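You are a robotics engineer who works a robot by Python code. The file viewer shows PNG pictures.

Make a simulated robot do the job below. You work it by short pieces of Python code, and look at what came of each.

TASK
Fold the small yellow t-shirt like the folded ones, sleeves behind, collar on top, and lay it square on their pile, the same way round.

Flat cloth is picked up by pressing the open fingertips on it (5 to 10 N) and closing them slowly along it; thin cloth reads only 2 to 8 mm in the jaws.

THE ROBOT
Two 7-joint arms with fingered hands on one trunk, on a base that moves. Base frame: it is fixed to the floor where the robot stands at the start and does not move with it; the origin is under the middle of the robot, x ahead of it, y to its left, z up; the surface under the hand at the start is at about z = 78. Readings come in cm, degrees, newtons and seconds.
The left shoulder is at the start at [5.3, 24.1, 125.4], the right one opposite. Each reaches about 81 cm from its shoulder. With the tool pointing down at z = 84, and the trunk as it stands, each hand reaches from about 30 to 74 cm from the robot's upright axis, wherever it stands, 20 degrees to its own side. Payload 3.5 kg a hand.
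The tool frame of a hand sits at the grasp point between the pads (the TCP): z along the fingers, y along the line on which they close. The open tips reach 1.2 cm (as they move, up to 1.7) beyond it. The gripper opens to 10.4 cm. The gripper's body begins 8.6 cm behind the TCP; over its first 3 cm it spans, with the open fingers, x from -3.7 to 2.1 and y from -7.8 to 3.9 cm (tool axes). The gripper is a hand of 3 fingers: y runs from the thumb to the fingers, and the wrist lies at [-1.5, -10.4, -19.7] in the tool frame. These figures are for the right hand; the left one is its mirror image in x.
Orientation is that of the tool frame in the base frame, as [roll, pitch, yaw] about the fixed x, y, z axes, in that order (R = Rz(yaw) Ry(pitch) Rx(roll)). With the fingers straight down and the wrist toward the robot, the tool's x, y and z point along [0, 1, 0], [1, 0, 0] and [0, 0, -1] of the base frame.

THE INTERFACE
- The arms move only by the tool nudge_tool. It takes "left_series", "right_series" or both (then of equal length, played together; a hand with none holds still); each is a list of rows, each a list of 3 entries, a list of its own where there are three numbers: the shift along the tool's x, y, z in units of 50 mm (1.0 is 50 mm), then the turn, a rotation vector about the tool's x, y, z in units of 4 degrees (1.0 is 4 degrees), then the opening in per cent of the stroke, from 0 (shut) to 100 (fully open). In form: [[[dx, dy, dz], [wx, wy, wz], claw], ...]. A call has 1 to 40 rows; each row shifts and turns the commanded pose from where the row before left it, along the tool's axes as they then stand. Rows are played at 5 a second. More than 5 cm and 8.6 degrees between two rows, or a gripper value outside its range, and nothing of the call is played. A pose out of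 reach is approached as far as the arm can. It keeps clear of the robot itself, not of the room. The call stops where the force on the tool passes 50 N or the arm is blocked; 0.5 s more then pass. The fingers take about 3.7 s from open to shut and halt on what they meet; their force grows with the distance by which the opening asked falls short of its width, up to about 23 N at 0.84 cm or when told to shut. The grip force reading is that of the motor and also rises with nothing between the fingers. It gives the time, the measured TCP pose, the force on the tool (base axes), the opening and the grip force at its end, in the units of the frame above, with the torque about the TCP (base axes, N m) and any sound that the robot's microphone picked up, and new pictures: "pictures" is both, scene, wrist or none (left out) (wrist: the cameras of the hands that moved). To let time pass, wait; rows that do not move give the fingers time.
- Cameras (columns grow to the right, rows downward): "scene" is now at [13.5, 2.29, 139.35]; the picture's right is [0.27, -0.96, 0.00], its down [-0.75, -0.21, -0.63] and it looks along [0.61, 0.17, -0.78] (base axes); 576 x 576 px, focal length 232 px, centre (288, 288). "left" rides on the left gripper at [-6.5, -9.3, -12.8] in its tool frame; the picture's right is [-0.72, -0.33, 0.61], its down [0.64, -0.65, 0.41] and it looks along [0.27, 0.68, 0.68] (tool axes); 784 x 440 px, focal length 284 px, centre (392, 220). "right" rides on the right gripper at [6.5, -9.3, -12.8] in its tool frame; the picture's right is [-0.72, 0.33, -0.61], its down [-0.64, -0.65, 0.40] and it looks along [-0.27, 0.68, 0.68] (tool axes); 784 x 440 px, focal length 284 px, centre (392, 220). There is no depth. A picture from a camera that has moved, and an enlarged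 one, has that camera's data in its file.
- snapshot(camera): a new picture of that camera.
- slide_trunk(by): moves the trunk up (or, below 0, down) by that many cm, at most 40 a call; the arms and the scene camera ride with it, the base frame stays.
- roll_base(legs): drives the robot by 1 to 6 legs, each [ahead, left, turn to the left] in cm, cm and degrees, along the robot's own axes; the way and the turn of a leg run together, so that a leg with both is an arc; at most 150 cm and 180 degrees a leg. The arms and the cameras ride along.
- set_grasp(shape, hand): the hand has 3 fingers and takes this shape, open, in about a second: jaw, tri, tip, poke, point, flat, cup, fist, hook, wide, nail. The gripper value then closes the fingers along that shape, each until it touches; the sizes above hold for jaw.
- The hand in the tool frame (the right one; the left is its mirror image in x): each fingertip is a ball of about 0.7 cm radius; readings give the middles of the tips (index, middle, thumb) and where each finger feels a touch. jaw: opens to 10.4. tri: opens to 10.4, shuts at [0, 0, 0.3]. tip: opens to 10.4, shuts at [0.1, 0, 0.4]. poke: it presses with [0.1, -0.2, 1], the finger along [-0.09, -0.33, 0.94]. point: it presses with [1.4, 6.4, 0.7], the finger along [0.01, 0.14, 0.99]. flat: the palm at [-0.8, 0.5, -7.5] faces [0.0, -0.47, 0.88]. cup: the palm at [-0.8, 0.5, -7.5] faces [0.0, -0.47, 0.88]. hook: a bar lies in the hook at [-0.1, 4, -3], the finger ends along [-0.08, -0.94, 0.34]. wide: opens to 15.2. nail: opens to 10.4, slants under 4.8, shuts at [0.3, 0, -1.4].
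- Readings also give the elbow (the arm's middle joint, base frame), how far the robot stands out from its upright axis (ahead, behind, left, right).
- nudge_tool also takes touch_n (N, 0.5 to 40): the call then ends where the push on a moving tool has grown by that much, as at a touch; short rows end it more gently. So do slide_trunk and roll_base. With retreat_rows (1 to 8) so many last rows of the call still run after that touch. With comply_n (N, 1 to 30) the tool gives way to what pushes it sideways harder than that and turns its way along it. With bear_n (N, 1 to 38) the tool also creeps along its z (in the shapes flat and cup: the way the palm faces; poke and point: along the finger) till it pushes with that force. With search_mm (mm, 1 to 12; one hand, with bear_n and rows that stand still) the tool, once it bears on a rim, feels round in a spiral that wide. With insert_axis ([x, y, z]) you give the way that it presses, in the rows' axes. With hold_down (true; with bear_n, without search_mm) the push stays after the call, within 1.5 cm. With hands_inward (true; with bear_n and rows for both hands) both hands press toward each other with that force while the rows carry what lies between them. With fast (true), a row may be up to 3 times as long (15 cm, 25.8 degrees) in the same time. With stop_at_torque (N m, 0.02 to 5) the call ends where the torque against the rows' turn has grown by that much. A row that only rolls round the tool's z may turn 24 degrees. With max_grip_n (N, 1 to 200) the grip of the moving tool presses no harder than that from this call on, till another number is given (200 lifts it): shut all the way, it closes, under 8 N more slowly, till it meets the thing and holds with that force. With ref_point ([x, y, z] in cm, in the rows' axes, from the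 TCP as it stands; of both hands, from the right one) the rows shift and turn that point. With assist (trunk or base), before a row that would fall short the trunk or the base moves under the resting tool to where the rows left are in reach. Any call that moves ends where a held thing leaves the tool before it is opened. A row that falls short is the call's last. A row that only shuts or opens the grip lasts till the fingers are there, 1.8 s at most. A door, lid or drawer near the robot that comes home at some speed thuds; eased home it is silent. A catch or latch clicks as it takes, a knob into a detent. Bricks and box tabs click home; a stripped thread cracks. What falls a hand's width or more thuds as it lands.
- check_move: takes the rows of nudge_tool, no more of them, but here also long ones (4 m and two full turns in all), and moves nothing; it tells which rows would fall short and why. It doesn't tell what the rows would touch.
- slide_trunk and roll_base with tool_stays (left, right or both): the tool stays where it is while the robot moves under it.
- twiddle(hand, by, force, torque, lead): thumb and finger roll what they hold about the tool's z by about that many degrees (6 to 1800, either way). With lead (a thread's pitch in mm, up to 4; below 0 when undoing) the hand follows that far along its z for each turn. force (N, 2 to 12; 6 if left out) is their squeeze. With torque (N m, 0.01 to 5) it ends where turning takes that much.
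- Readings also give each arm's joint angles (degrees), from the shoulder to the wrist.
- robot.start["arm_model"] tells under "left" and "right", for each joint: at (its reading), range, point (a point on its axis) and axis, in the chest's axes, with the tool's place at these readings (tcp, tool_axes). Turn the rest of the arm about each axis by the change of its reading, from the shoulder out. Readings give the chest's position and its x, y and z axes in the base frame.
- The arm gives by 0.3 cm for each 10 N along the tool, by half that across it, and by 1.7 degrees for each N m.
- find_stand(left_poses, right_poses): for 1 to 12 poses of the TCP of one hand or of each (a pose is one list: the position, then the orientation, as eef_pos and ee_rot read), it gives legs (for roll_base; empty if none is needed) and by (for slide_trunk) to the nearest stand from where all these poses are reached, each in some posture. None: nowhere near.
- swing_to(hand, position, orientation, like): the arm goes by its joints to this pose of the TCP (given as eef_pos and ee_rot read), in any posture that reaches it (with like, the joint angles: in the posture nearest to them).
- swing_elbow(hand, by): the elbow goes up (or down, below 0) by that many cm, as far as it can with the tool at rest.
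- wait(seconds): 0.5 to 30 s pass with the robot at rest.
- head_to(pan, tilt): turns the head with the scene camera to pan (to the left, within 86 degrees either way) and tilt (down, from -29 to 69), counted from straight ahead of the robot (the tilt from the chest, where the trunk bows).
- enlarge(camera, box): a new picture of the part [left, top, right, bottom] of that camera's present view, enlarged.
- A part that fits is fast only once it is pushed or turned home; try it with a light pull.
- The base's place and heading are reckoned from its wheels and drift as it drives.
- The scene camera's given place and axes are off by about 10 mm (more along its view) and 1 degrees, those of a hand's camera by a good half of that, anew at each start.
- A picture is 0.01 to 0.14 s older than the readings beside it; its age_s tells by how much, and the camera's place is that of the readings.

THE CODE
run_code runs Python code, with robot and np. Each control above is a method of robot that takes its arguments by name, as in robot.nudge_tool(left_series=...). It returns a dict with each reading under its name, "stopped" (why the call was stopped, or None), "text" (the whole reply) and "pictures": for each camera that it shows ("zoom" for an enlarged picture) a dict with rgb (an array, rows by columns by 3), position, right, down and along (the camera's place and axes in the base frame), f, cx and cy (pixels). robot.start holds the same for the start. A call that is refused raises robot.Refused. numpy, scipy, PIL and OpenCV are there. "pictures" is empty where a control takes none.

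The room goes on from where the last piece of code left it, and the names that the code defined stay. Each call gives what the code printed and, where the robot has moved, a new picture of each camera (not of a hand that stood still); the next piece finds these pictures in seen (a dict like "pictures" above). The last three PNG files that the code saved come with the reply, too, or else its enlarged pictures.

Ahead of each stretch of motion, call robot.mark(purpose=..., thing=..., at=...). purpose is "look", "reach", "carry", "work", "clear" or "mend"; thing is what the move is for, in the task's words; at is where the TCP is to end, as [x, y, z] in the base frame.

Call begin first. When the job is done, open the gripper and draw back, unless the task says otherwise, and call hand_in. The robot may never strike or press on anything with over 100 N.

Request:
begin()

```text
The code runs in /workdir/runs/start0.
clock: 0.0
left_eef_pos: [41.39, 22.91, 103.19]
left_ee_rot: [-180.0, -0.1, 89.9]
left_ft_force: [0.0, 0.0, 0.0]
left_torque: [0.0, 0.0, 0.0]
left_finger_gap: 10.36
left_grasp_force: 0.0
left_shape: jaw
left_fingertips: [[-0.59, 5.81, 0.28], [1.11, 5.85, 0.42], [-0.03, -5.9, 0.23]]
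left_joint angles: [28.2, 27.7, -13.3, 139.0, 25.0, -115.1, 32.2]
left_elbow: [18.4, 37.5, 101.6]
right_eef_pos: [46.24, -16.51, 110.32]
right_ee_rot: [180.0, 0.0, 90.0]
right_ft_force: [0.0, 0.0, 0.0]
right_torque: [0.0, 0.0, 0.0]
right_finger_gap: 10.36
right_grasp_force: 0.0
right_shape: jaw
right_fingertips: [[0.61, 5.82, 0.24], [-1.09, 5.83, 0.45], [0.05, -5.97, 0.23]]
right_joint angles: [82.6, 45.1, -65.5, 126.1, 55.2, -97.9, 71.0]
right_elbow: [28.1, -43.6, 121.5]
trunk travel left (down, up): [-35.0, 40.4]
robot x, y, heading: [-0.2, -0.12, 0.1]
stands out: [54.0, 24.0, 44.0, 51.0]
chest position: [3.28, 0.0, 125.55]
chest axes: [[0.9958, 0.0, -0.0911], [0.0, 1.0, 0.0], [0.0911, 0.0, 0.9958]]
head pan, tilt: [15.5, 50.8]
at 0 s; pictures: scene, right, left
```

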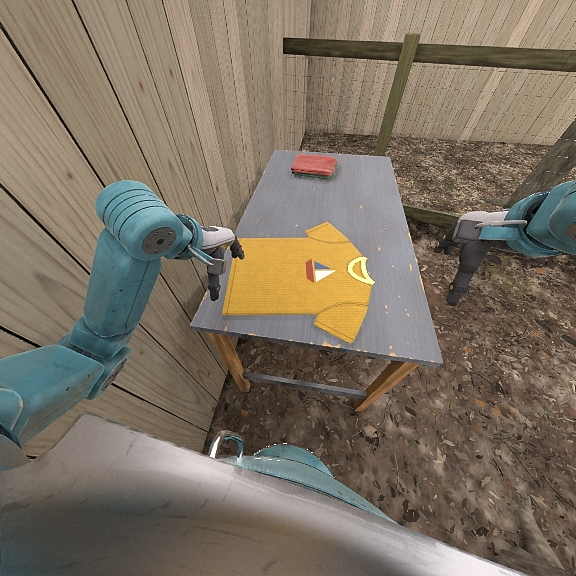

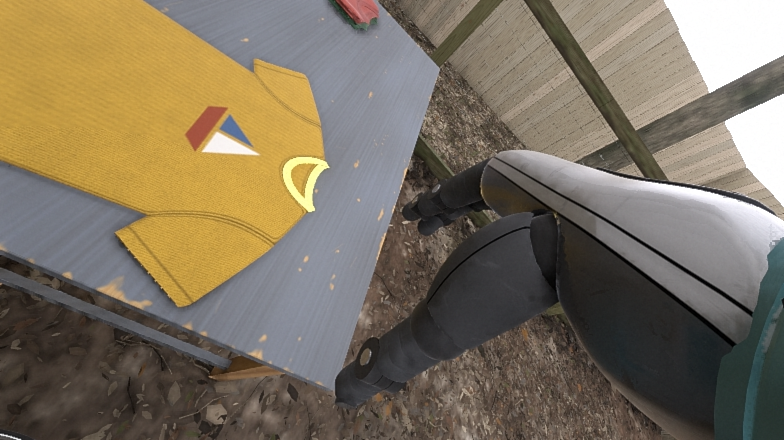

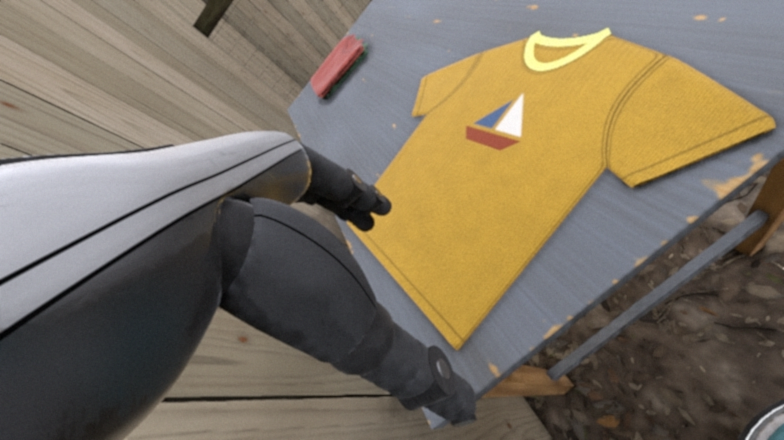

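```python
import numpy as np
from PIL import Image
print(robot.start.keys())
for k,v in robot.start['pictures'].items():
    print(k,{a:b for a,b in v.items() if a!='rgb'})
z=robot.enlarge(camera='scene',box=[275,135,355,195]); Image.fromarray(z['pictures']['zoom']['rgb']).save('a.png')
print({a:b for a,b in z['pictures']['zoom'].items() if a!='rgb'}, z['pictures']['zoom']['rgb'].shape)
z2=robot.enlarge(camera='scene',box=[180,170,450,380]); Image.fromarray(z2['pictures']['zoom']['rgb']).save('b.png')
z3=robot.enlarge(camera='left',box=[280,10,400,110]); Image.fromarray(z3['pictures']['zoom']['rgb']).save('c.png')
```

```text
dict_keys(['stopped', 'text', 'clock', 'left_eef_pos', 'left_ee_rot', 'left_ft_force', 'left_torque', 'left_finger_gap', 'left_grasp_force', 'left_shape', 'left_fingertips', 'left_joint angles', 'left_elbow', 'right_eef_pos', 'right_ee_rot', 'right_ft_force', 'right_torque', 'right_finger_gap', 'right_grasp_force', 'right_shape', 'right_fingertips', 'right_joint angles', 'right_elbow', 'trunk travel left (down, up)', 'robot x, y, heading', 'stands out', 'chest position', 'chest axes', 'head pan, tilt', 'pictures', 'arm_model'])
scene {'position': array([ 13.5 ,   2.29, 139.35]), 'right': array([ 0.2667, -0.9638,  0.    ]), 'down': array([-0.7472, -0.2068, -0.6316]), 'along': array([ 0.6087,  0.1685, -0.7753]), 'f': 232.1, 'cx': 288.0, 'cy': 288.0, 'age_s': 0.039}
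right {'position': array([ 37.02, -10.2 , 122.97]), 'right': array([ 0.327 , -0.7196,  0.6126]), 'down': array([-0.6525, -0.6408, -0.4046]), 'along': array([ 0.6836, -0.2674, -0.679 ]), 'f': 284.1, 'cx': 392.0, 'cy': 220.0, 'age_s': 0.033}
left {'position': array([ 32.  ,  16.54, 116.  ]), 'right': array([-0.3277, -0.7173, -0.6149]), 'down': array([-0.6511,  0.6431, -0.4032]), 'along': array([ 0.6847,  0.2682, -0.6778]), 'f': 284.1, 'cx': 392.0, 'cy': 220.0, 'age_s': 0.024}
{'position': array([ 13.5 ,   2.29, 139.35]), 'right': array([ 0.2667, -0.9638,  0.    ]), 'down': array([-0.7472, -0.2068, -0.6316]), 'along': array([ 0.6087,  0.1685, -0.7753]), 'f': 1671.2, 'cx': 93.6, 'cy': 1173.6, 'age_s': 0.039} (576, 576, 3)
at 0 s; pictures: a.png, b.png, c.png
```

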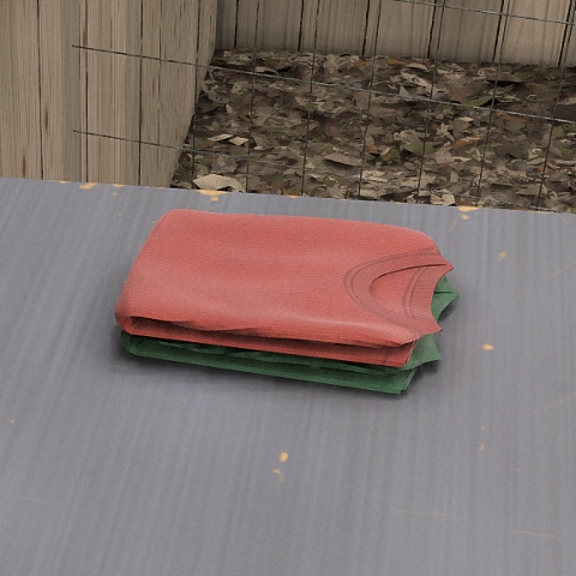

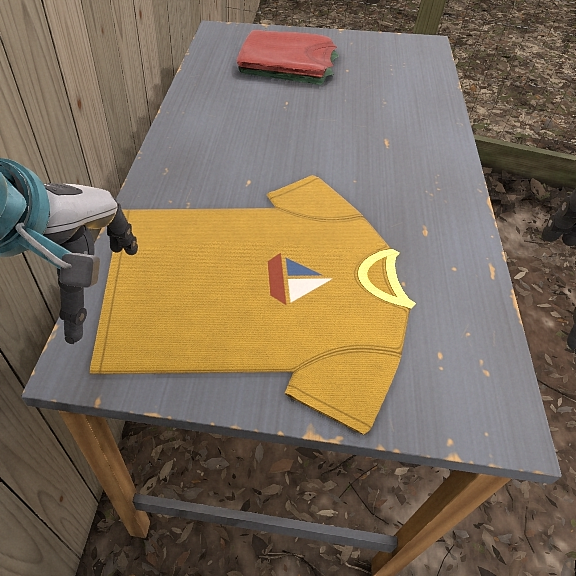

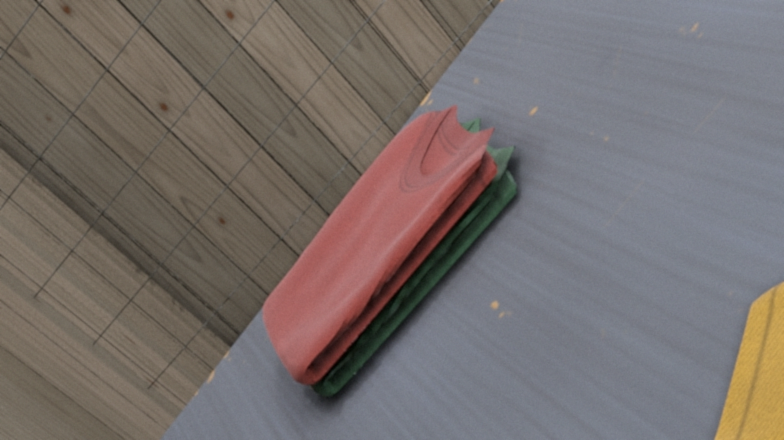

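```python
import cv2
from PIL import ImageDraw
def ray(p,u,v):
    d=np.array(p['along'])+np.array(p['right'])*(u-p['cx'])/p['f']+np.array(p['down'])*(v-p['cy'])/p['f']
    return np.array(p['position']),d/np.linalg.norm(d)
def hit(p,u,v,z=78):
    o,d=ray(p,u,v); return o+d*(z-o[2])/d[2]
def proj(p,P):
    P=np.asarray(P,float)-p['position']
    a=P@p['along']
    return np.stack([p['cx']+p['f']*(P@p['right'])/a,p['cy']+p['f']*(P@p['down'])/a],-1),a
def ortho(p,x0,x1,y0,y1,z=78,s=8,grid=5):
    # up = +x, left = +y
    xs=np.arange(x1,x0,-1/s); ys=np.arange(y1,y0,-1/s)
    X,Y=np.meshgrid(xs,ys,indexing='ij')
    uv,a=proj(p,np.stack([X,Y,np.full_like(X,z)],-1))
    uv[a<=0]=-1
    im=cv2.remap(p['rgb'],uv[...,0].astype('f4')-.5,uv[...,1].astype('f4')-.5,cv2.INTER_CUBIC)
    im=Image.fromarray(im); d=ImageDraw.Draw(im,'RGBA')
    if grid:
        for x in range(int(np.ceil(x0/grid))*grid,int(x1)+1,grid):
            d.line([(0,(x1-x)*s),(im.width,(x1-x)*s)],fill=(255,255,255,70 if x%10==0 else 35)); d.text((2,(x1-x)*s),str(x),fill=(255,255,255,255))
        for y in range(int(np.ceil(y0/grid))*grid,int(y1)+1,grid):
            d.line([((y1-y)*s,0),((y1-y)*s,im.height)],fill=(255,255,255,70 if y%10==0 else 35)); d.text(((y1-y)*s+2,2),str(y),fill=(255,255,255,255))
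    return im
def tri(obs):
    A=np.zeros((3,3));b=np.zeros(3)
    for p,u,v in obs:
        o,d=ray(p,u,v);M=np.eye(3)-np.outer(d,d);A+=M;b+=M@o
    P=np.linalg.solve(A,b)
    return P,[float(np.linalg.norm(np.cross(P-ray(p,u,v)[0],ray(p,u,v)[1]))) for p,u,v in obs]
S0=robot.start['pictures']
zs=robot.enlarge(camera='scene',box=[170,120,450,400])['pictures']['zoom']
ortho(zs,25,165,-30,70,s=7).save('a.png')
ortho(S0['left'],25,105,-30,60,s=9).save('b.png')
ortho(S0['right'],25,105,-30,60,s=9).save('c.png')
```

```text
at 0 s; pictures: a.png, b.png, c.png
```

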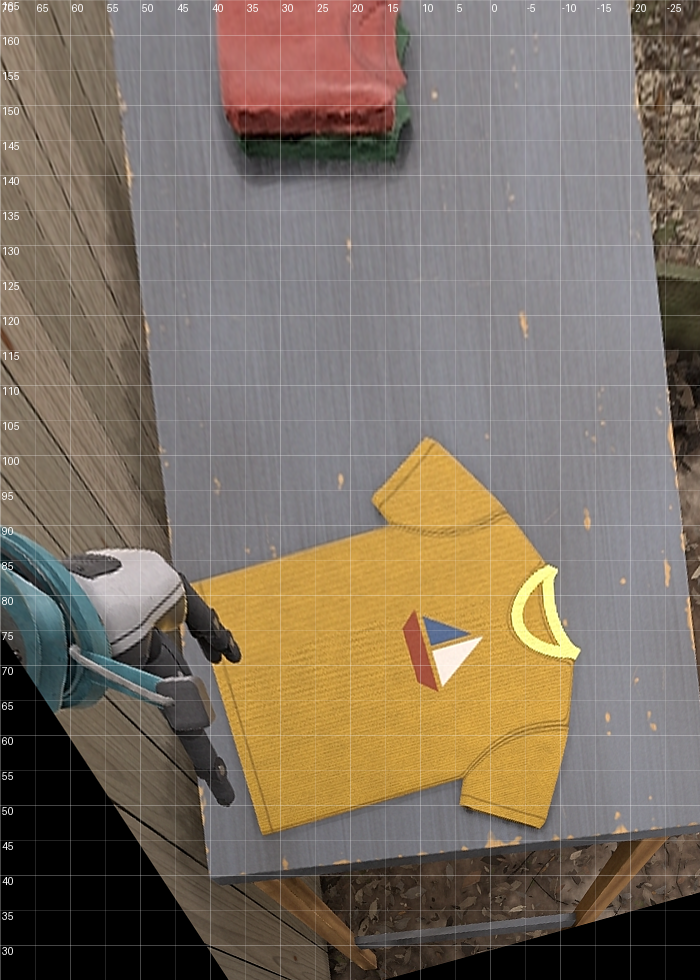

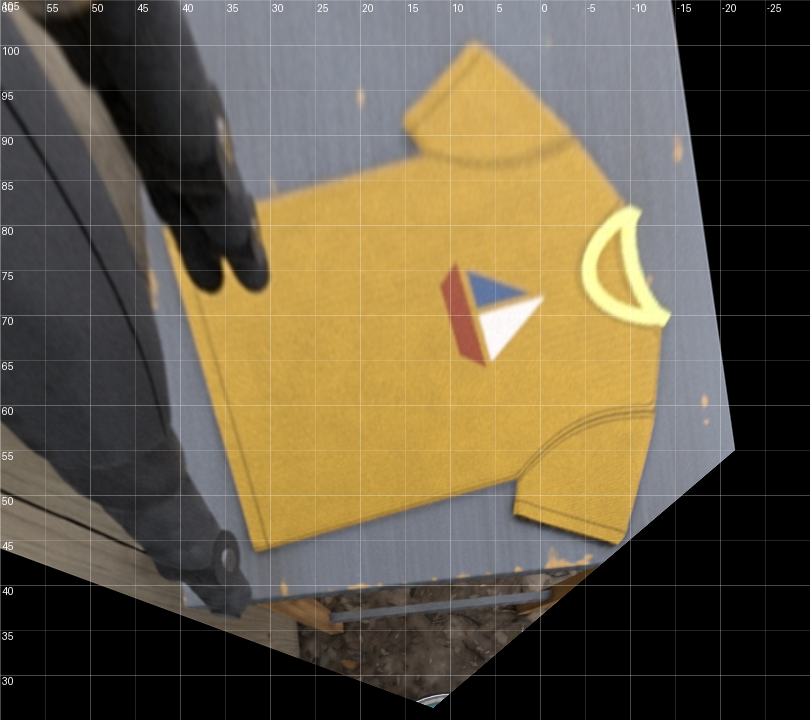

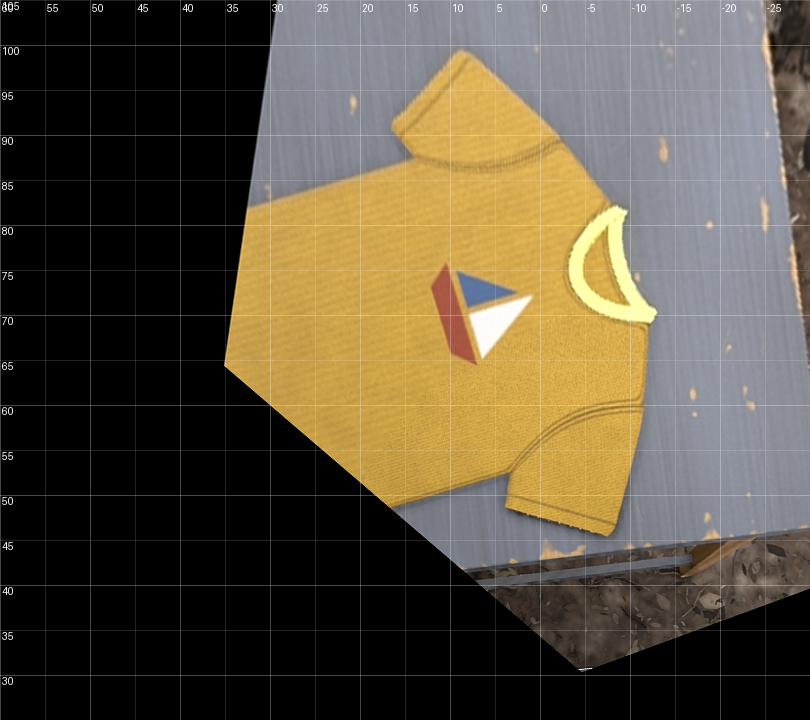

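```python
Image.fromarray(robot.enlarge(camera='right',box=[250,130,370,240])['pictures']['zoom']['rgb']).save('a.png')
Image.fromarray(robot.enlarge(camera='left',box=[390,270,520,370])['pictures']['zoom']['rgb']).save('b.png')
Image.fromarray(robot.enlarge(camera='right',box=[90,200,240,320])['pictures']['zoom']['rgb']).save('c.png')
print(robot.start['arm_model'])
```

```text
{'left': {'at': [28.16, 27.65, -13.3, 138.98, 25.0, -115.11, 32.18], 'range': [[-66.0, 170.0], [-23.0, 147.0], [-147.0, 147.0], [2.0, 144.0], [-164.0, 164.0], [-115.0, 115.0], [-172.0, 172.0]], 'point': [[2.0, 17.35, 0.0], [2.0, 24.05, 0.0], [5.78, 28.25, -7.07], [17.22, 37.46, -22.5], [22.48, 33.59, -15.8], [27.79, 24.42, -0.11], [31.49, 24.42, -4.18]], 'axis': [[0.0, -1.0, 0.0], [0.8816, 0.0, 0.4719], [-0.418, -0.4641, 0.7809], [0.0103, -0.862, -0.5068], [-0.2807, 0.484, -0.8288], [-0.3963, -0.845, -0.3592], [-0.6724, 0.0007, 0.7402]], 'slides': [False, False, False, False, False, False, False], 'tcp': [39.99, 22.91, -18.8], 'tool_axes': [[0.0024, 1.0, 0.0012], [0.9958, -0.0025, 0.0915], [0.0915, 0.001, -0.9958]]}, 'right': {'at': [82.65, 45.06, -65.52, 126.12, 55.23, -97.9, 71.0], 'range': [[-66.0, 170.0], [-23.0, 147.0], [-147.0, 147.0], [2.0, 144.0], [-164.0, 164.0], [-115.0, 115.0], [-172.0, 172.0]], 'point': [[2.0, -17.35, 0.0], [2.0, -24.05, 0.0], [8.34, -30.46, -0.82], [25.12, -43.55, -1.78], [29.22, -35.76, 1.4], [31.98, -18.03, 7.43], [35.67, -18.03, 3.36]], 'axis': [[0.0, -1.0, 0.0], [-0.128, 0.0, -0.9918], [0.7006, -0.7078, -0.0904], [-0.1744, -0.2927, 0.9402], [0.1459, 0.9366, 0.3186], [0.7004, -0.3252, 0.6353], [0.672, 0.0005, -0.7406]], 'slides': [False, False, False, False, False, False, False], 'tcp': [44.17, -16.51, -11.26], 'tool_axes': [[-0.0006, 1.0, 0.0002], [0.9959, 0.0006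, 0.091], [0.091, 0.0003, -0.9959]]}}
at 0 s; pictures: a.png, b.png, c.png
```

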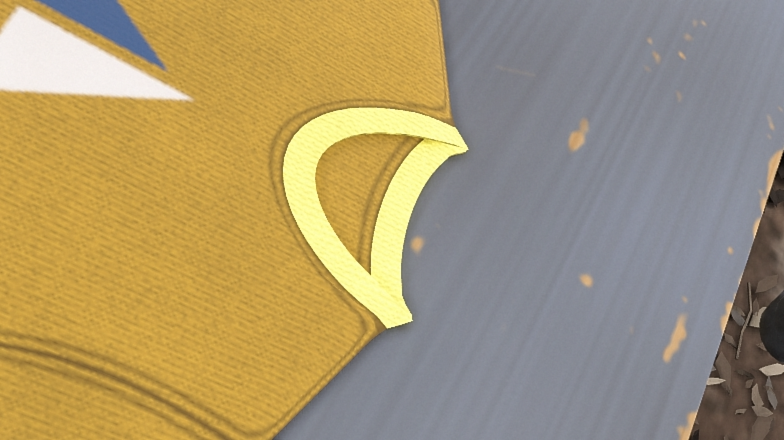

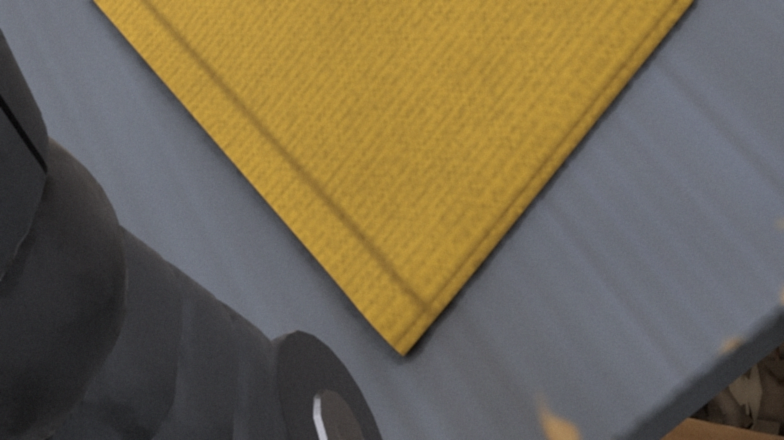

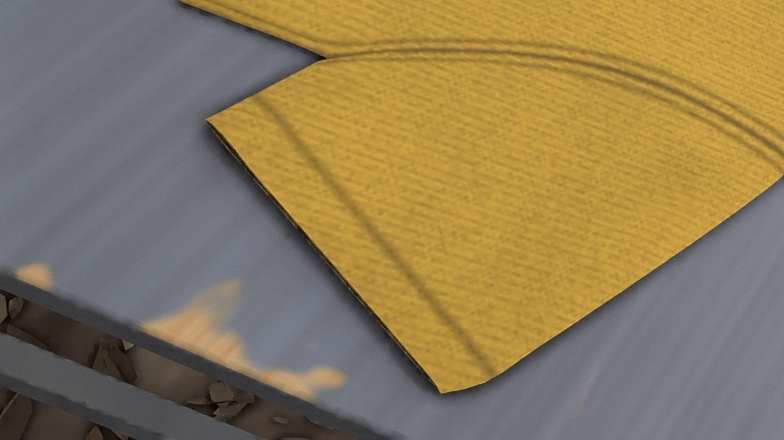

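```python
zp=z['pictures']['zoom']; zl=z3['pictures']['zoom']
zr=robot.enlarge(camera='right',box=[310,0,410,56])['pictures']['zoom']
Image.fromarray(zr['rgb']).save('a.png')
# collar tips of red
print('red collar near tip',tri([(zp,441,330),(zl,493,129)]))
print('red collar far tip',tri([(zp,453,267),(zl,456,106)]))
print('green collar near tip',tri([(zp,441,358),(zl,514,147)]))
print('green hem near',tri([(zp,401,394),(zl,516,197)]))
print('chip',tri([(zp,283,457),(zl,494,305)]))
print('chip2',tri([(zp,488,347),(zl,533,111)]))
# shirt: sail tip
zb=z2['pictures']['zoom']
print('sail',tri([(zb,333,278),(S0['right'],260,155),(S0['left'],522,93)]))
print('sail LR',tri([(S0['right'],260,155),(S0['left'],522,93)]))
print('armpit',tri([(zb,292,371),(S0['right'],146,214),(S0['left'],606,167)]))
print('armpit LR',tri([(S0['right'],146,214),(S0['left'],606,167)]))
for zz in (78,80,82,83):
    print(zz,[hit(zp,u,v,zz).round(1)[:2] for u,v in [(117,318),(168,211),(441,330),(453,267),(425,232),(415,342)]])
ortho(zp,125,175,0,50,z=82,s=14).save('b.png')
```

```text
red collar near tip (array([143.15741186,  10.63714748,  81.6427036 ]), [1.0645795333936658, 1.064579533393646])
red collar far tip (array([154.20749118,  11.17670491,  81.62235961]), [1.142464746226748, 1.1424647462267483])
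green collar near tip (array([142.89301922,  10.29205474,  79.69641357]), [1.0902563931003428, 1.0902563931003317])
green hem near (array([140.17716311,  12.68743386,  77.98029459]), [1.0260386613284498, 1.0260386613284425])
chip (array([127.3195871 ,  19.23928062,  78.68570528]), [0.9675517555329934, 0.967551755532983])
chip2 (array([146.99911281,   7.14675073,  79.05301384]), [1.1207874948303334, 1.1207874948303367])
sail (array([70.72457253,  0.599199  , 80.32367575]), [1.0175130508190617, 0.4121723128891879, 0.6408782217717232])
sail LR (array([70.67747542,  0.34642955, 79.70040541]), [0.13909858366815117, 0.13909858366814015])
armpit (array([51.67222086,  3.43158493, 80.21521296]), [0.9610723022547967, 0.4840301495410303, 0.8104843605963575])
armpit LR (array([51.67771579,  3.0829213 , 79.31755861]), [0.38988899618861933, 0.3898889961886247])
78 [array([148.6,  37.7]), array([170.2,  38.8]), array([153.5,  12. ]), array([165.4,  12.7]), array([171.8,  16. ]), array([150.8,  13.7])]
80 [array([144.2,  36.5]), array([165.1,  37.6]), array([148.9,  11.7]), array([160.5,  12.4]), array([166.7,  15.6]), array([146.3,  13.4])]
82 [array([139.8,  35.4]), array([160. ,  36.4]), array([144.3,  11.4]), array([155.5,  12. ]), array([161.5,  15.1]), array([141.9,  13. ])]
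83 [array([137.6,  34.8]), array([157.4,  35.8]), array([142. ,  11.2]), array([153. ,  11.9]), array([158.9,  14.9]), array([139.6,  12.8])]
at 0 s; pictures: a.png, b.png
```

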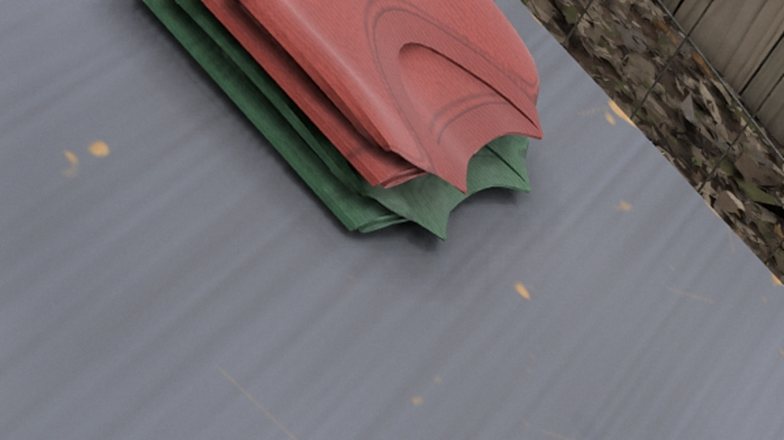

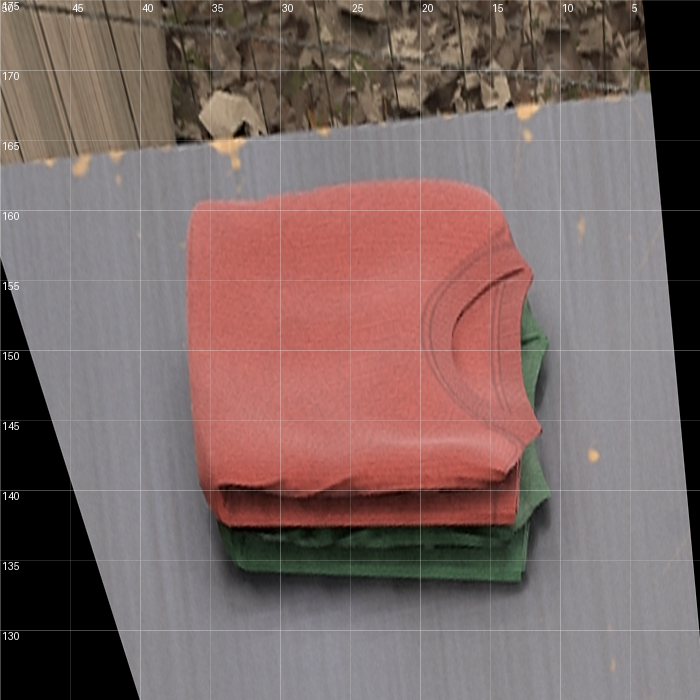

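```python
sc=S0['scene']
ortho(sc,-30,330,-170,110,z=0,s=2.8,grid=20).save('a.png')
for n,(u,v) in dict(wall1=(208,440),wall2=(225,385),wall3=(303,150),wall4=(304,132),legL=(245,392),legR=(358,411),beam1=(405,216),beam2=(445,226),tree=(500,200),tree2=(520,270),post=(380,155)).items():
    print(n,hit(sc,u,v,0).round(0))
for n,(u,v) in dict(nl=(191,323),nr=(442,362),fr=(389,157),fl=(275,150)).items():
    print(n,hit(sc,u,v,78.5).round(1))
Image.fromarray(robot.enlarge(camera='scene',box=[340,20,576,300])['pictures']['zoom']['rgb']).save('b.png')
Image.fromarray(robot.enlarge(camera='scene',box=[170,300,450,560])['pictures']['zoom']['rgb']).save('c.png')
```

```text
wall1 [17. 45.  0.]
wall2 [44. 48.  0.]
wall3 [387.  82.   0.]
wall4 [462.  98.   0.]
legL [43. 36.  0.]
legR [ 50. -27.   0.]
beam1 [248. -59.   0.]
beam2 [241. -96.   0.]
tree [ 309. -162.    0.]
tree2 [ 193. -147.    0.]
post [399. -30.   0.]
nl [40.4 40.  78.5]
nr [ 47.6 -31.2  78.5]
fr [180.1 -17.2  78.5]
fl [171.5  54.9  78.5]
at 0 s; pictures: a.png, b.png, c.png
```

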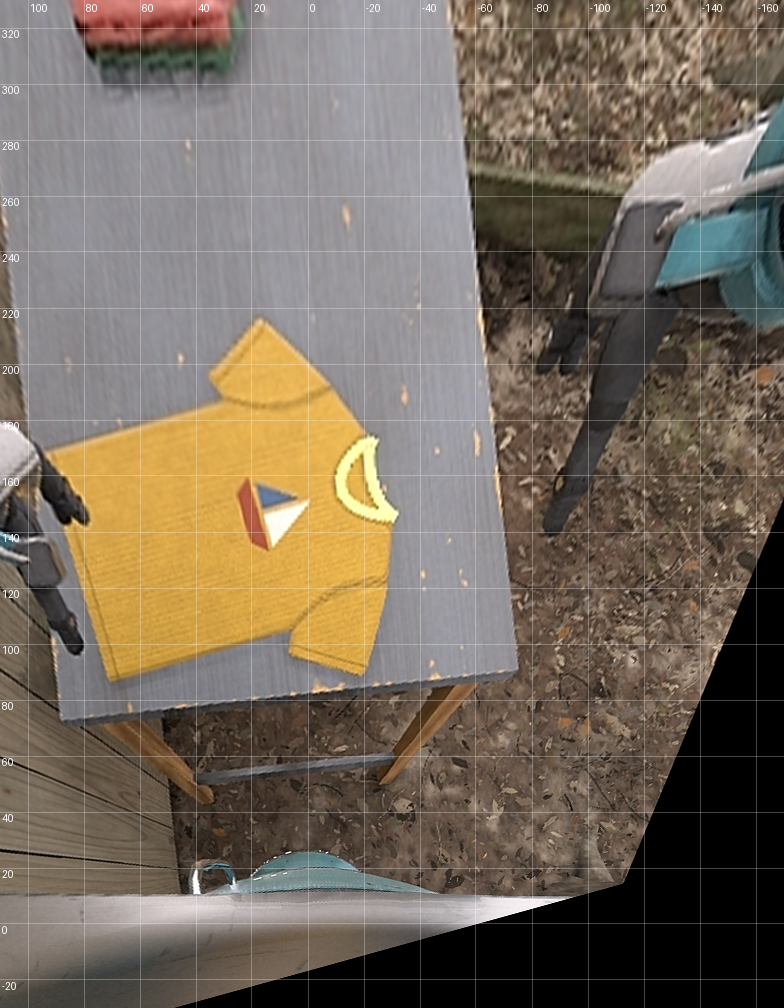

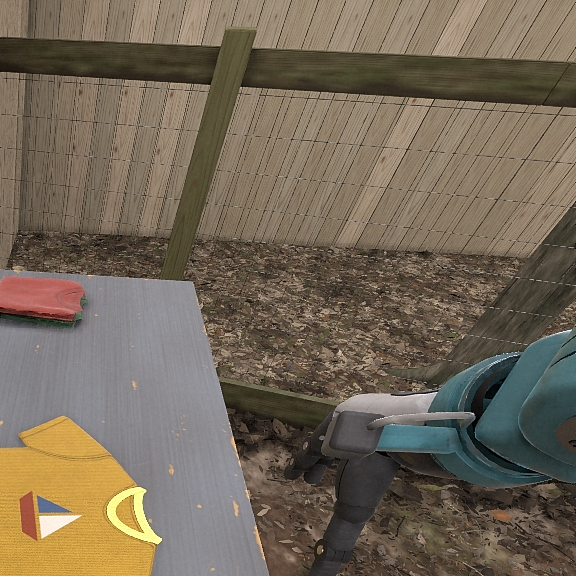

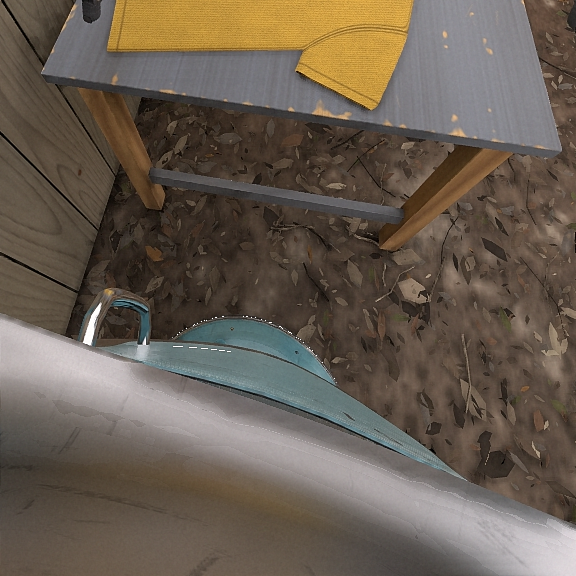

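```python
from scipy.spatial.transform import Rotation as Rot, Slerp
st=dict(robot.start)
def pose(h,s=None):
    s=s or st
    return np.array(s[h+'_eef_pos'],float),Rot.from_euler('xyz',s[h+'_ee_rot'],degrees=True)
def ori(yaw,pitch=0,roll=0):
    """yaw: heading of tool y (thumb->fingers); pitch: fingers tilted toward that heading; roll: fingers tilted to the left of it"""
    R0=Rot.from_matrix(np.array([[0,1,0],[1,0,0],[0,0,-1.]]).T)
    return Rot.from_euler('z',yaw,degrees=True)*Rot.from_euler('x',roll,degrees=True)*Rot.from_euler('y',-pitch,degrees=True)*R0
def rows(p0,R0,seq):
    out=[];p,R=p0,R0
    for q,Q,g in seq:
        out.append([list(map(float,R.inv().apply(np.array(q)-p)/5)),list(map(float,np.degrees((R.inv()*Q).as_rotvec())/4)),float(g)])
        p,R=np.array(q,float),Q
    return out
def p6(p,R): return [float(a) for a in p]+[float(a) for a in R.as_euler('xyz',degrees=True)]
print(ori(0,30).apply([0,0,1]),ori(0,0,20).apply([0,0,1]))
for tgt,pi in [((70,-21,80),0),((75,-21,80),0),((80,-21,80),0),((85,-21,80),0),((80,-21,80),25),((90,-21,80),25),((38,-21,119),0),((38,-21,119),25),((33,-21,80),0)]:
    r=robot.check_move(right_series=rows(*pose('right'),[(tgt,ori(0,pi),100)]))
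    print(tgt,pi,r['text']); 
print(r.keys())
zc=robot.enlarge(camera='scene',box=[170,330,290,470])['pictures']['zoom']
Image.fromarray(zc['rgb']).save('a.png')
```

```text
[ 0.5        0.        -0.8660254] [ 0.          0.34202014 -0.93969262]
(70, -21, 80) 0 right hand would fall short: row 1 (row 1: the arm is stretched; short by 2.0 cm and 0.0 degrees; the last pose is in reach with the trunk moved by -10.0 cm; with assist the robot looks for a place from which the rows are in reach)
right fingertips at the last pose, as now bent (base frame): [[75.8, -20.4, 79.7], [75.9, -22.1, 79.6], [64.1, -21.0, 79.8]]
(75, -21, 80) 0 right hand would fall short: row 1 (row 1: the arm is stretched; short by 7.0 cm and 0.0 degrees; the last pose is in reach with the trunk moved by -20.0 cm; with assist the robot looks for a place from which the rows are in reach)
right fingertips at the last pose, as now bent (base frame): [[80.8, -20.4, 79.7], [80.9, -22.1, 79.6], [69.1, -21.0, 79.8]]
(80, -21, 80) 0 right hand would fall short: row 1 (row 1: the arm is stretched; short by 11.9 cm and 0.0 degrees; the last pose is in reach with the trunk moved by -30.0 cm; with assist the robot looks for a place from which the rows are in reach)
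right fingertips at the last pose, as now bent (base frame): [[85.8, -20.4, 79.7], [85.9, -22.1, 79.6], [74.1, -21.0, 79.8]]
(85, -21, 80) 0 right hand would fall short: row 1 (row 1: the arm is stretched; short by 16.7 cm and 0.0 degrees; the last pose is in reach with the trunk moved by -30.0 cm; with assist the robot looks for a place from which the rows are in reach)
right fingertips at the last pose, as now bent (base frame): [[90.8, -20.4, 79.7], [90.9, -22.1, 79.6], [79.1, -21.0, 79.8]]
(80, -21, 80) 25 right hand would fall short: row 1 (row 1: the arm is stretched; short by 7.6 cm and 4.0 degrees; the last pose is in reach with the trunk moved by -20.0 cm; with assist the robot looks for a place from which the rows are in reach)
right fingertips at the last pose, as now bent (base frame): [[85.4, -20.4, 82.2], [85.5, -22.1, 82.1], [74.7, -21.0, 77.3]]
(90, -21, 80) 25 right hand would fall short: row 1 (row 1: the arm is stretched; short by 17.4 cm and 8.0 degrees; the last pose is in reach with the trunk moved by -25.0 cm; with assist the robot looks for a place from which the rows are in reach)
right fingertips at the last pose, as now bent (base frame): [[95.4, -20.4, 82.2], [95.5, -22.1, 82.1], [84.7, -21.0, 77.3]]
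(38, -21, 119) 0 every row is in reach
right fingertips at the last pose, as now bent (base frame): [[43.8, -20.4, 118.7], [43.9, -22.1, 118.6], [32.1, -21.0, 118.8]]
(38, -21, 119) 25 right hand would fall short: row 1 (row 1: joint 4 at its end (1 is at the shoulder); short by 6.3 cm and 12.0 degrees; the last pose is in reach with the trunk moved by -15.0 cm; with assist the robot looks for a place from which the rows are in reach)
right fingertips at the last pose, as now bent (base frame): [[43.4, -20.4, 121.2], [43.5, -22.1, 121.1], [32.7, -21.0, 116.3]]
(33, -21, 80) 0 every row is in reach
right fingertips at the last pose, as now bent (base frame): [[38.8, -20.4, 79.7], [38.9, -22.1, 79.6], [27.1, -21.0, 79.8]]
dict_keys(['stopped', 'text', 'every row is in reach', 'right fingertips at the last pose, as now bent (base frame)', 'pictures'])
at 0 s; pictures: scene, a.png
```

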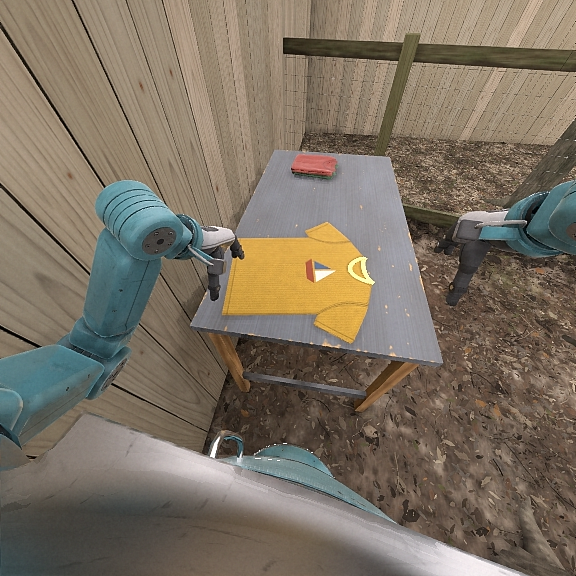

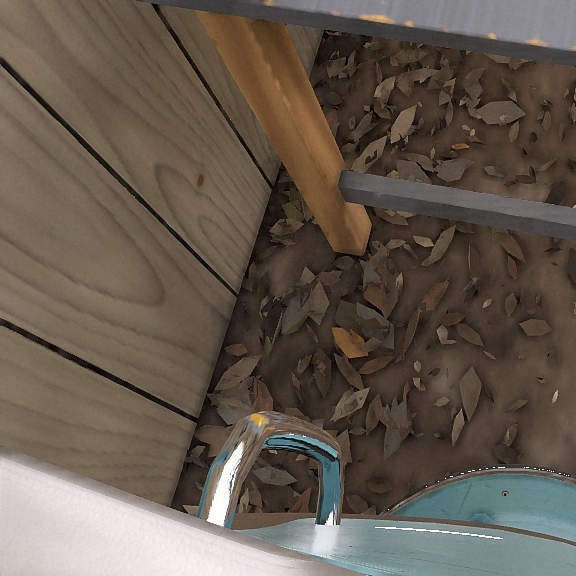

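```python
import re
print([hit(zc,u,v,0).round(1)[:2] for u,v in [(172,505),(197,420),(237,295),(275,185),(325,32)]], 'leg',hit(zc,350,255,0).round(1))
for x in range(68,98,2):
    r=robot.check_move(right_series=rows(*pose('right'),[((x,-22,80),ori(0,0),100)]))
    t=r['text'].split('\n')[0]
    m=re.search(r'trunk moved by (-?[\d.]+)',t)
    fs=robot.find_stand(right_poses=[p6((x,-22,80),ori(0))])
    print(x,m.group(1) if m else t[-220:], {k:v for k,v in fs.items() if k in('legs','by')})
```

```text
[array([11.1, 45.5]), array([19.8, 46.8]), array([34.3, 48.5]), array([49.1, 49.8]), array([73.5, 52.4])] leg [43.1 35.7  0. ]
68 every row is in reach {'legs': [], 'by': -20.0}
70 -10.0 {'legs': [[7.5, 0.0, 0.0]], 'by': -10.0}
72 -15.0 {'legs': [], 'by': -30.0}
74 -20.0 {'legs': [[7.5, 0.0, 0.0]], 'by': -20.0}
76 -20.0 {'legs': [[7.5, 0.0, 0.0]], 'by': -20.0}
78 -25.0 {'legs': [[7.5, 0.0, 0.0]], 'by': -30.0}
80 -30.0 {'legs': [[7.5, 0.0, 0.0]], 'by': -30.0}
82 -25.0 {'legs': [[15.0, 0.0, 0.0]], 'by': -20.0}
84 -30.0 {'legs': [[15.0, 0.0, 0.0]], 'by': -20.0}
86 -30.0 {'legs': [[15.0, 0.0, 0.0]], 'by': -30.0}
88 -30.0 {'legs': [[15.0, 0.0, 0.0]], 'by': -30.0}
90 -30.0 {'legs': [[15.0, 0.0, 0.0], [0.0, 0.0, 15.0]], 'by': -30.0}
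92 -15.0 {'legs': [[15.0, 0.0, 0.0], [0.0, 0.0, 15.0]], 'by': -30.0}
94 -30.0 {'legs': [[15.0, 0.0, 0.0], [0.0, 0.0, 15.0]], 'by': -30.0}
96 -30.0 {'legs': [[15.0, 0.0, 0.0], [0.0, 0.0, 30.0]], 'by': -30.0}
at 0 s; pictures: scene
```

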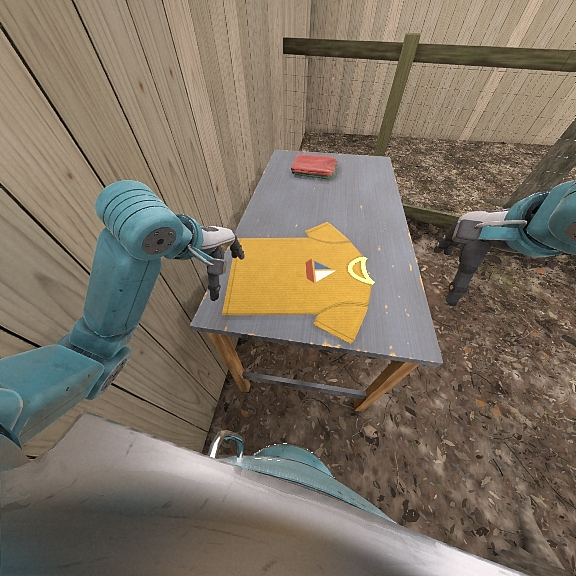

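```python
robot.mark(purpose='look',thing='the way round the table to the pile',at=[46.2,-16.5,110.3])
r=robot.head_to(pan=-50,tilt=50); st=r
print(r['text'])
sc1=r['pictures']['scene']
ortho(sc1,-100,260,-220,60,z=0,s=2.6,grid=20).save('a.png')
```

```text
clock: 1.8
left_eef_pos: [41.39, 22.91, 103.19]
left_ee_rot: [-180.0, -0.1, 89.9]
left_ft_force: [0.3, 0.0, -0.2]
left_torque: [0.0, 0.02, 0.0]
left_finger_gap: 10.36
left_grasp_force: 0.0
left_shape: jaw
left_fingertips: [[-0.59, 5.81, 0.28], [1.11, 5.85, 0.42], [-0.03, -5.9, 0.23]]
left_joint angles: [28.2, 27.7, -13.3, 139.0, 25.0, -115.1, 32.2]
left_elbow: [18.4, 37.5, 101.6]
right_eef_pos: [46.24, -16.51, 110.32]
right_ee_rot: [180.0, 0.0, 90.0]
right_ft_force: [0.2, 0.1, 0.0]
right_torque: [-0.01, 0.04, 0.0]
right_finger_gap: 10.36
right_grasp_force: 0.0
right_shape: jaw
right_fingertips: [[0.61, 5.82, 0.24], [-1.09, 5.83, 0.45], [0.05, -5.97, 0.23]]
right_joint angles: [82.6, 45.1, -65.5, 126.1, 55.2, -97.9, 71.0]
right_elbow: [28.1, -43.6, 121.5]
trunk travel left (down, up): [-35.0, 40.4]
robot x, y, heading: [-0.2, -0.12, 0.1]
stands out: [54.0, 24.0, 44.0, 51.0]
chest position: [3.28, 0.0, 125.55]
chest axes: [[0.9958, 0.0, -0.0911], [0.0, 1.0, 0.0], [0.0911, 0.0, 0.9958]]
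head pan, tilt: [-50.0, 49.9]
at 2 s; pictures: scene, a.png
```

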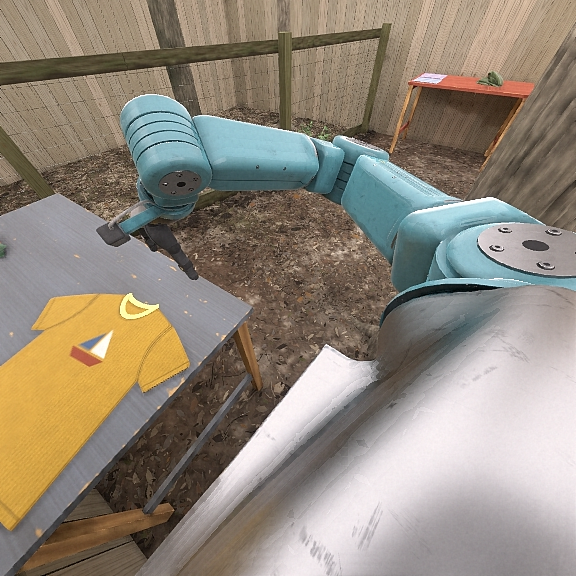

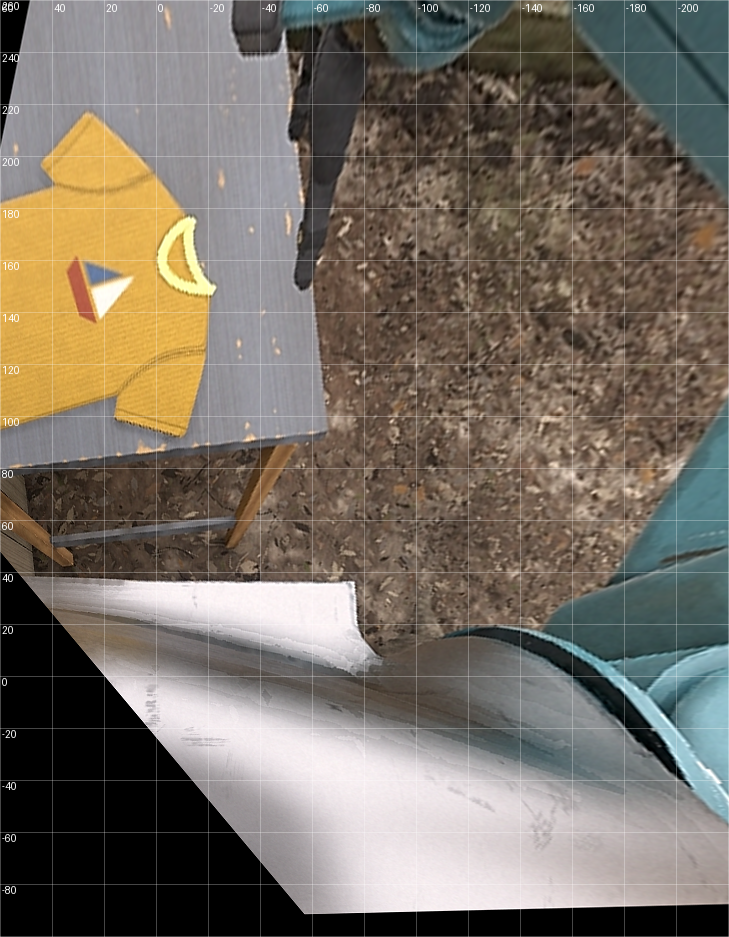

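```python
print({a:b for a,b in sc1.items() if a!='rgb'})
for u,v in [(470,198),(520,105),(565,15)]:
    o,d=ray(sc1,u,v); print('az',np.degrees(np.arctan2(d[1],d[0])).round(1),'el',np.degrees(np.arcsin(d[2])).round(1))
Image.fromarray(S0['scene']['rgb'][440:576,440:576]).resize((680,680),Image.BICUBIC).save('a.png')
for u,v in [(520,510),(545,560),(570,540),(576,570)]: print(hit(S0['scene'],u,v,0).round(0))
zz=robot.enlarge(camera='scene',box=[400,0,576,260])['pictures']['zoom']; Image.fromarray(zz['rgb']).save('b.png')
zs1=robot.enlarge(camera='scene',box=[0,270,280,550])['pictures']['zoom']
ortho(zs1,25,110,-35,50,z=78.5,s=9).save('c.png')
```

```text
{'position': array([ 10.81,  -6.65, 139.49]), 'right': array([-0.766 , -0.6428,  0.    ]), 'down': array([-0.4918,  0.5861, -0.644 ]), 'along': array([ 0.4139, -0.4933, -0.7651]), 'f': 232.1, 'cx': 288.0, 'cy': 288.0, 'age_s': 0.034}
az -89.8 el -22.8
az -88.7 el -9.1
az -87.7 el -0.2
[ 30. -98.   0.]
[  16. -103.    0.]
[  25. -115.    0.]
[  16. -113.    0.]
at 2 s; pictures: a.png, b.png, c.png
```

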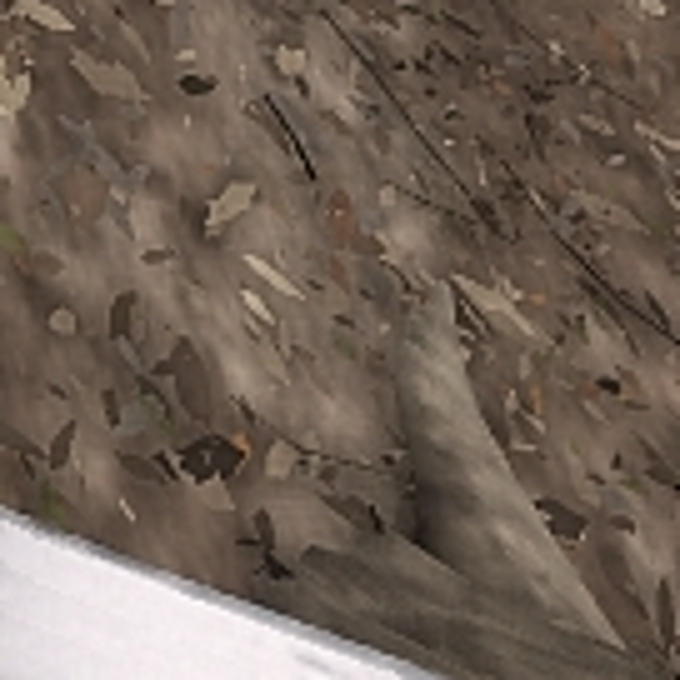

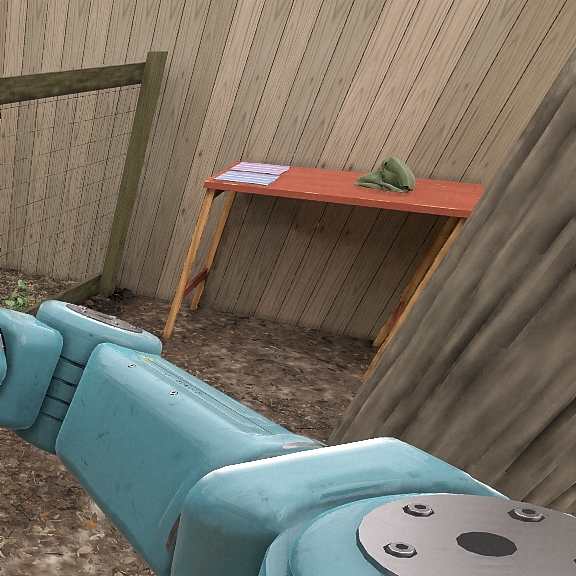

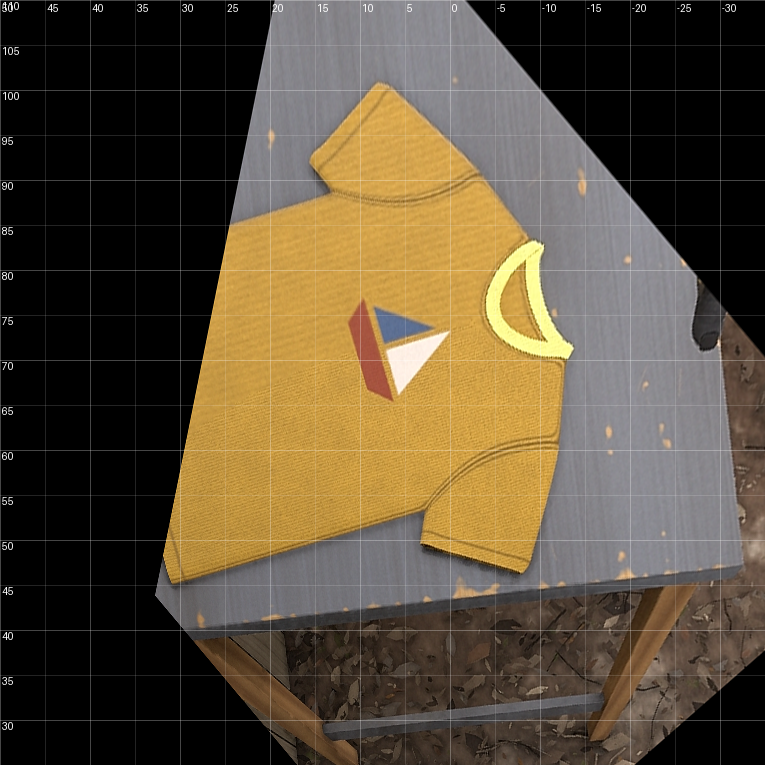

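```python
def base(s=None): return np.array((s or st)['robot x, y, heading'],float)
def leg(b0,b1):
    th=np.radians(b1[2]-b0[2]); d=np.array(b1[:2],float)-np.array(b0[:2],float)
    a=np.radians(b0[2])+th/2
    k=1 if abs(th)<1e-6 else (th/2)/np.sin(th/2)
    return [float(k*(np.cos(a)*d[0]+np.sin(a)*d[1])),float(k*(-np.sin(a)*d[0]+np.cos(a)*d[1])),float(b1[2]-b0[2])]
def show(r,keys=('eef_pos','ee_rot','ft_force','finger_gap','grasp_force','elbow','joint angles')):
    global st
    if 'left_eef_pos' in r or 'right_eef_pos' in r: st={**st,**r}
    print('stopped:',r.get('stopped'),'| t',r.get('clock'),'| base',st.get('robot x, y, heading'),'| trunk',st.get('trunk travel left (down, up)'),'| chest',st.get('chest position'),'| out',st.get('stands out'))
    for h in('left','right'): print(' ',h,{k:st.get(h+'_'+k) for k in keys})
    known=set(robot.start.keys())
    ex={k:v for k,v in r.items() if k not in known}
    if ex: print('  extra',ex)
def hv(deg): return np.array([np.cos(np.radians(deg)),np.sin(np.radians(deg)),0])
O=np.array([62.0,36.8,0]); U=hv(-74.4); V=hv(15.6)
gL=O+2.6*U+9.75*V; gR=O+45.3*U+9.75*V
print(gL,gR)
robot.mark(purpose='reach',thing='yellow t-shirt',at=[float(gR[0]),float(gR[1]),79.0])
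r=robot.roll_base(legs=[leg(base(),(13.5,-14,15))]); show(r)
r=robot.head_to(pan=5,tilt=50); show(r)
zs=robot.enlarge(camera='scene',box=[110,110,430,430])['pictures']['zoom']
ortho(zs,30,110,-35,55,z=78.5,s=9).save('a.png')
```

```text
[72.09002656 36.91774558  0.        ] [83.5729029  -4.20929602  0.        ]
stopped: None | t 3.8 | base [14.28, -13.67, 15.0] | trunk [-35.0, 40.4] | chest [16.75, -12.96, 125.56] | out [54.0, 24.0, 44.0, 51.0]
  left {'eef_pos': [47.66, 19.01, 103.19], 'ee_rot': [180.0, 0.0, 104.8], 'ft_force': [0.2, -0.3, -0.4], 'finger_gap': 10.36, 'grasp_force': 0.2, 'elbow': [21.7, 27.1, 101.6], 'joint angles': [28.2, 27.7, -13.3, 139.0, 25.0, -115.1, 32.2]}
  right {'eef_pos': [62.52, -17.82, 110.33], 'ee_rot': [-180.0, 0.0, 105.0], 'ft_force': [-0.1, -0.2, -0.6], 'finger_gap': 10.36, 'grasp_force': 0.0, 'elbow': [52.0, -48.6, 121.5], 'joint angles': [82.6, 45.1, -65.5, 126.1, 55.2, -97.9, 71.0]}
stopped: None | t 5.5 | base [14.31, -13.69, 15.0] | trunk [-35.0, 40.4] | chest [16.81, -13.0, 125.55] | out [54.0, 24.0, 44.0, 51.0]
  left {'eef_pos': [47.7, 18.98, 103.19], 'ee_rot': [180.0, -0.1, 104.8], 'ft_force': [0.1, 0.3, 0.0], 'finger_gap': 10.36, 'grasp_force': 0.0, 'elbow': [21.7, 27.1, 101.6], 'joint angles': [28.2, 27.7, -13.3, 139.0, 25.0, -115.1, 32.2]}
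  right {'eef_pos': [62.58, -17.85, 110.32], 'ee_rot': [-180.0, 0.0, 105.0], 'ft_force': [-0.1, -0.2, -0.5], 'finger_gap': 10.36, 'grasp_force': 0.0, 'elbow': [52.1, -48.7, 121.5], 'joint angles': [82.6, 45.1, -65.5, 126.1, 55.2, -97.9, 71.0]}
at 5 s; pictures: scene, right, left, a.png
```

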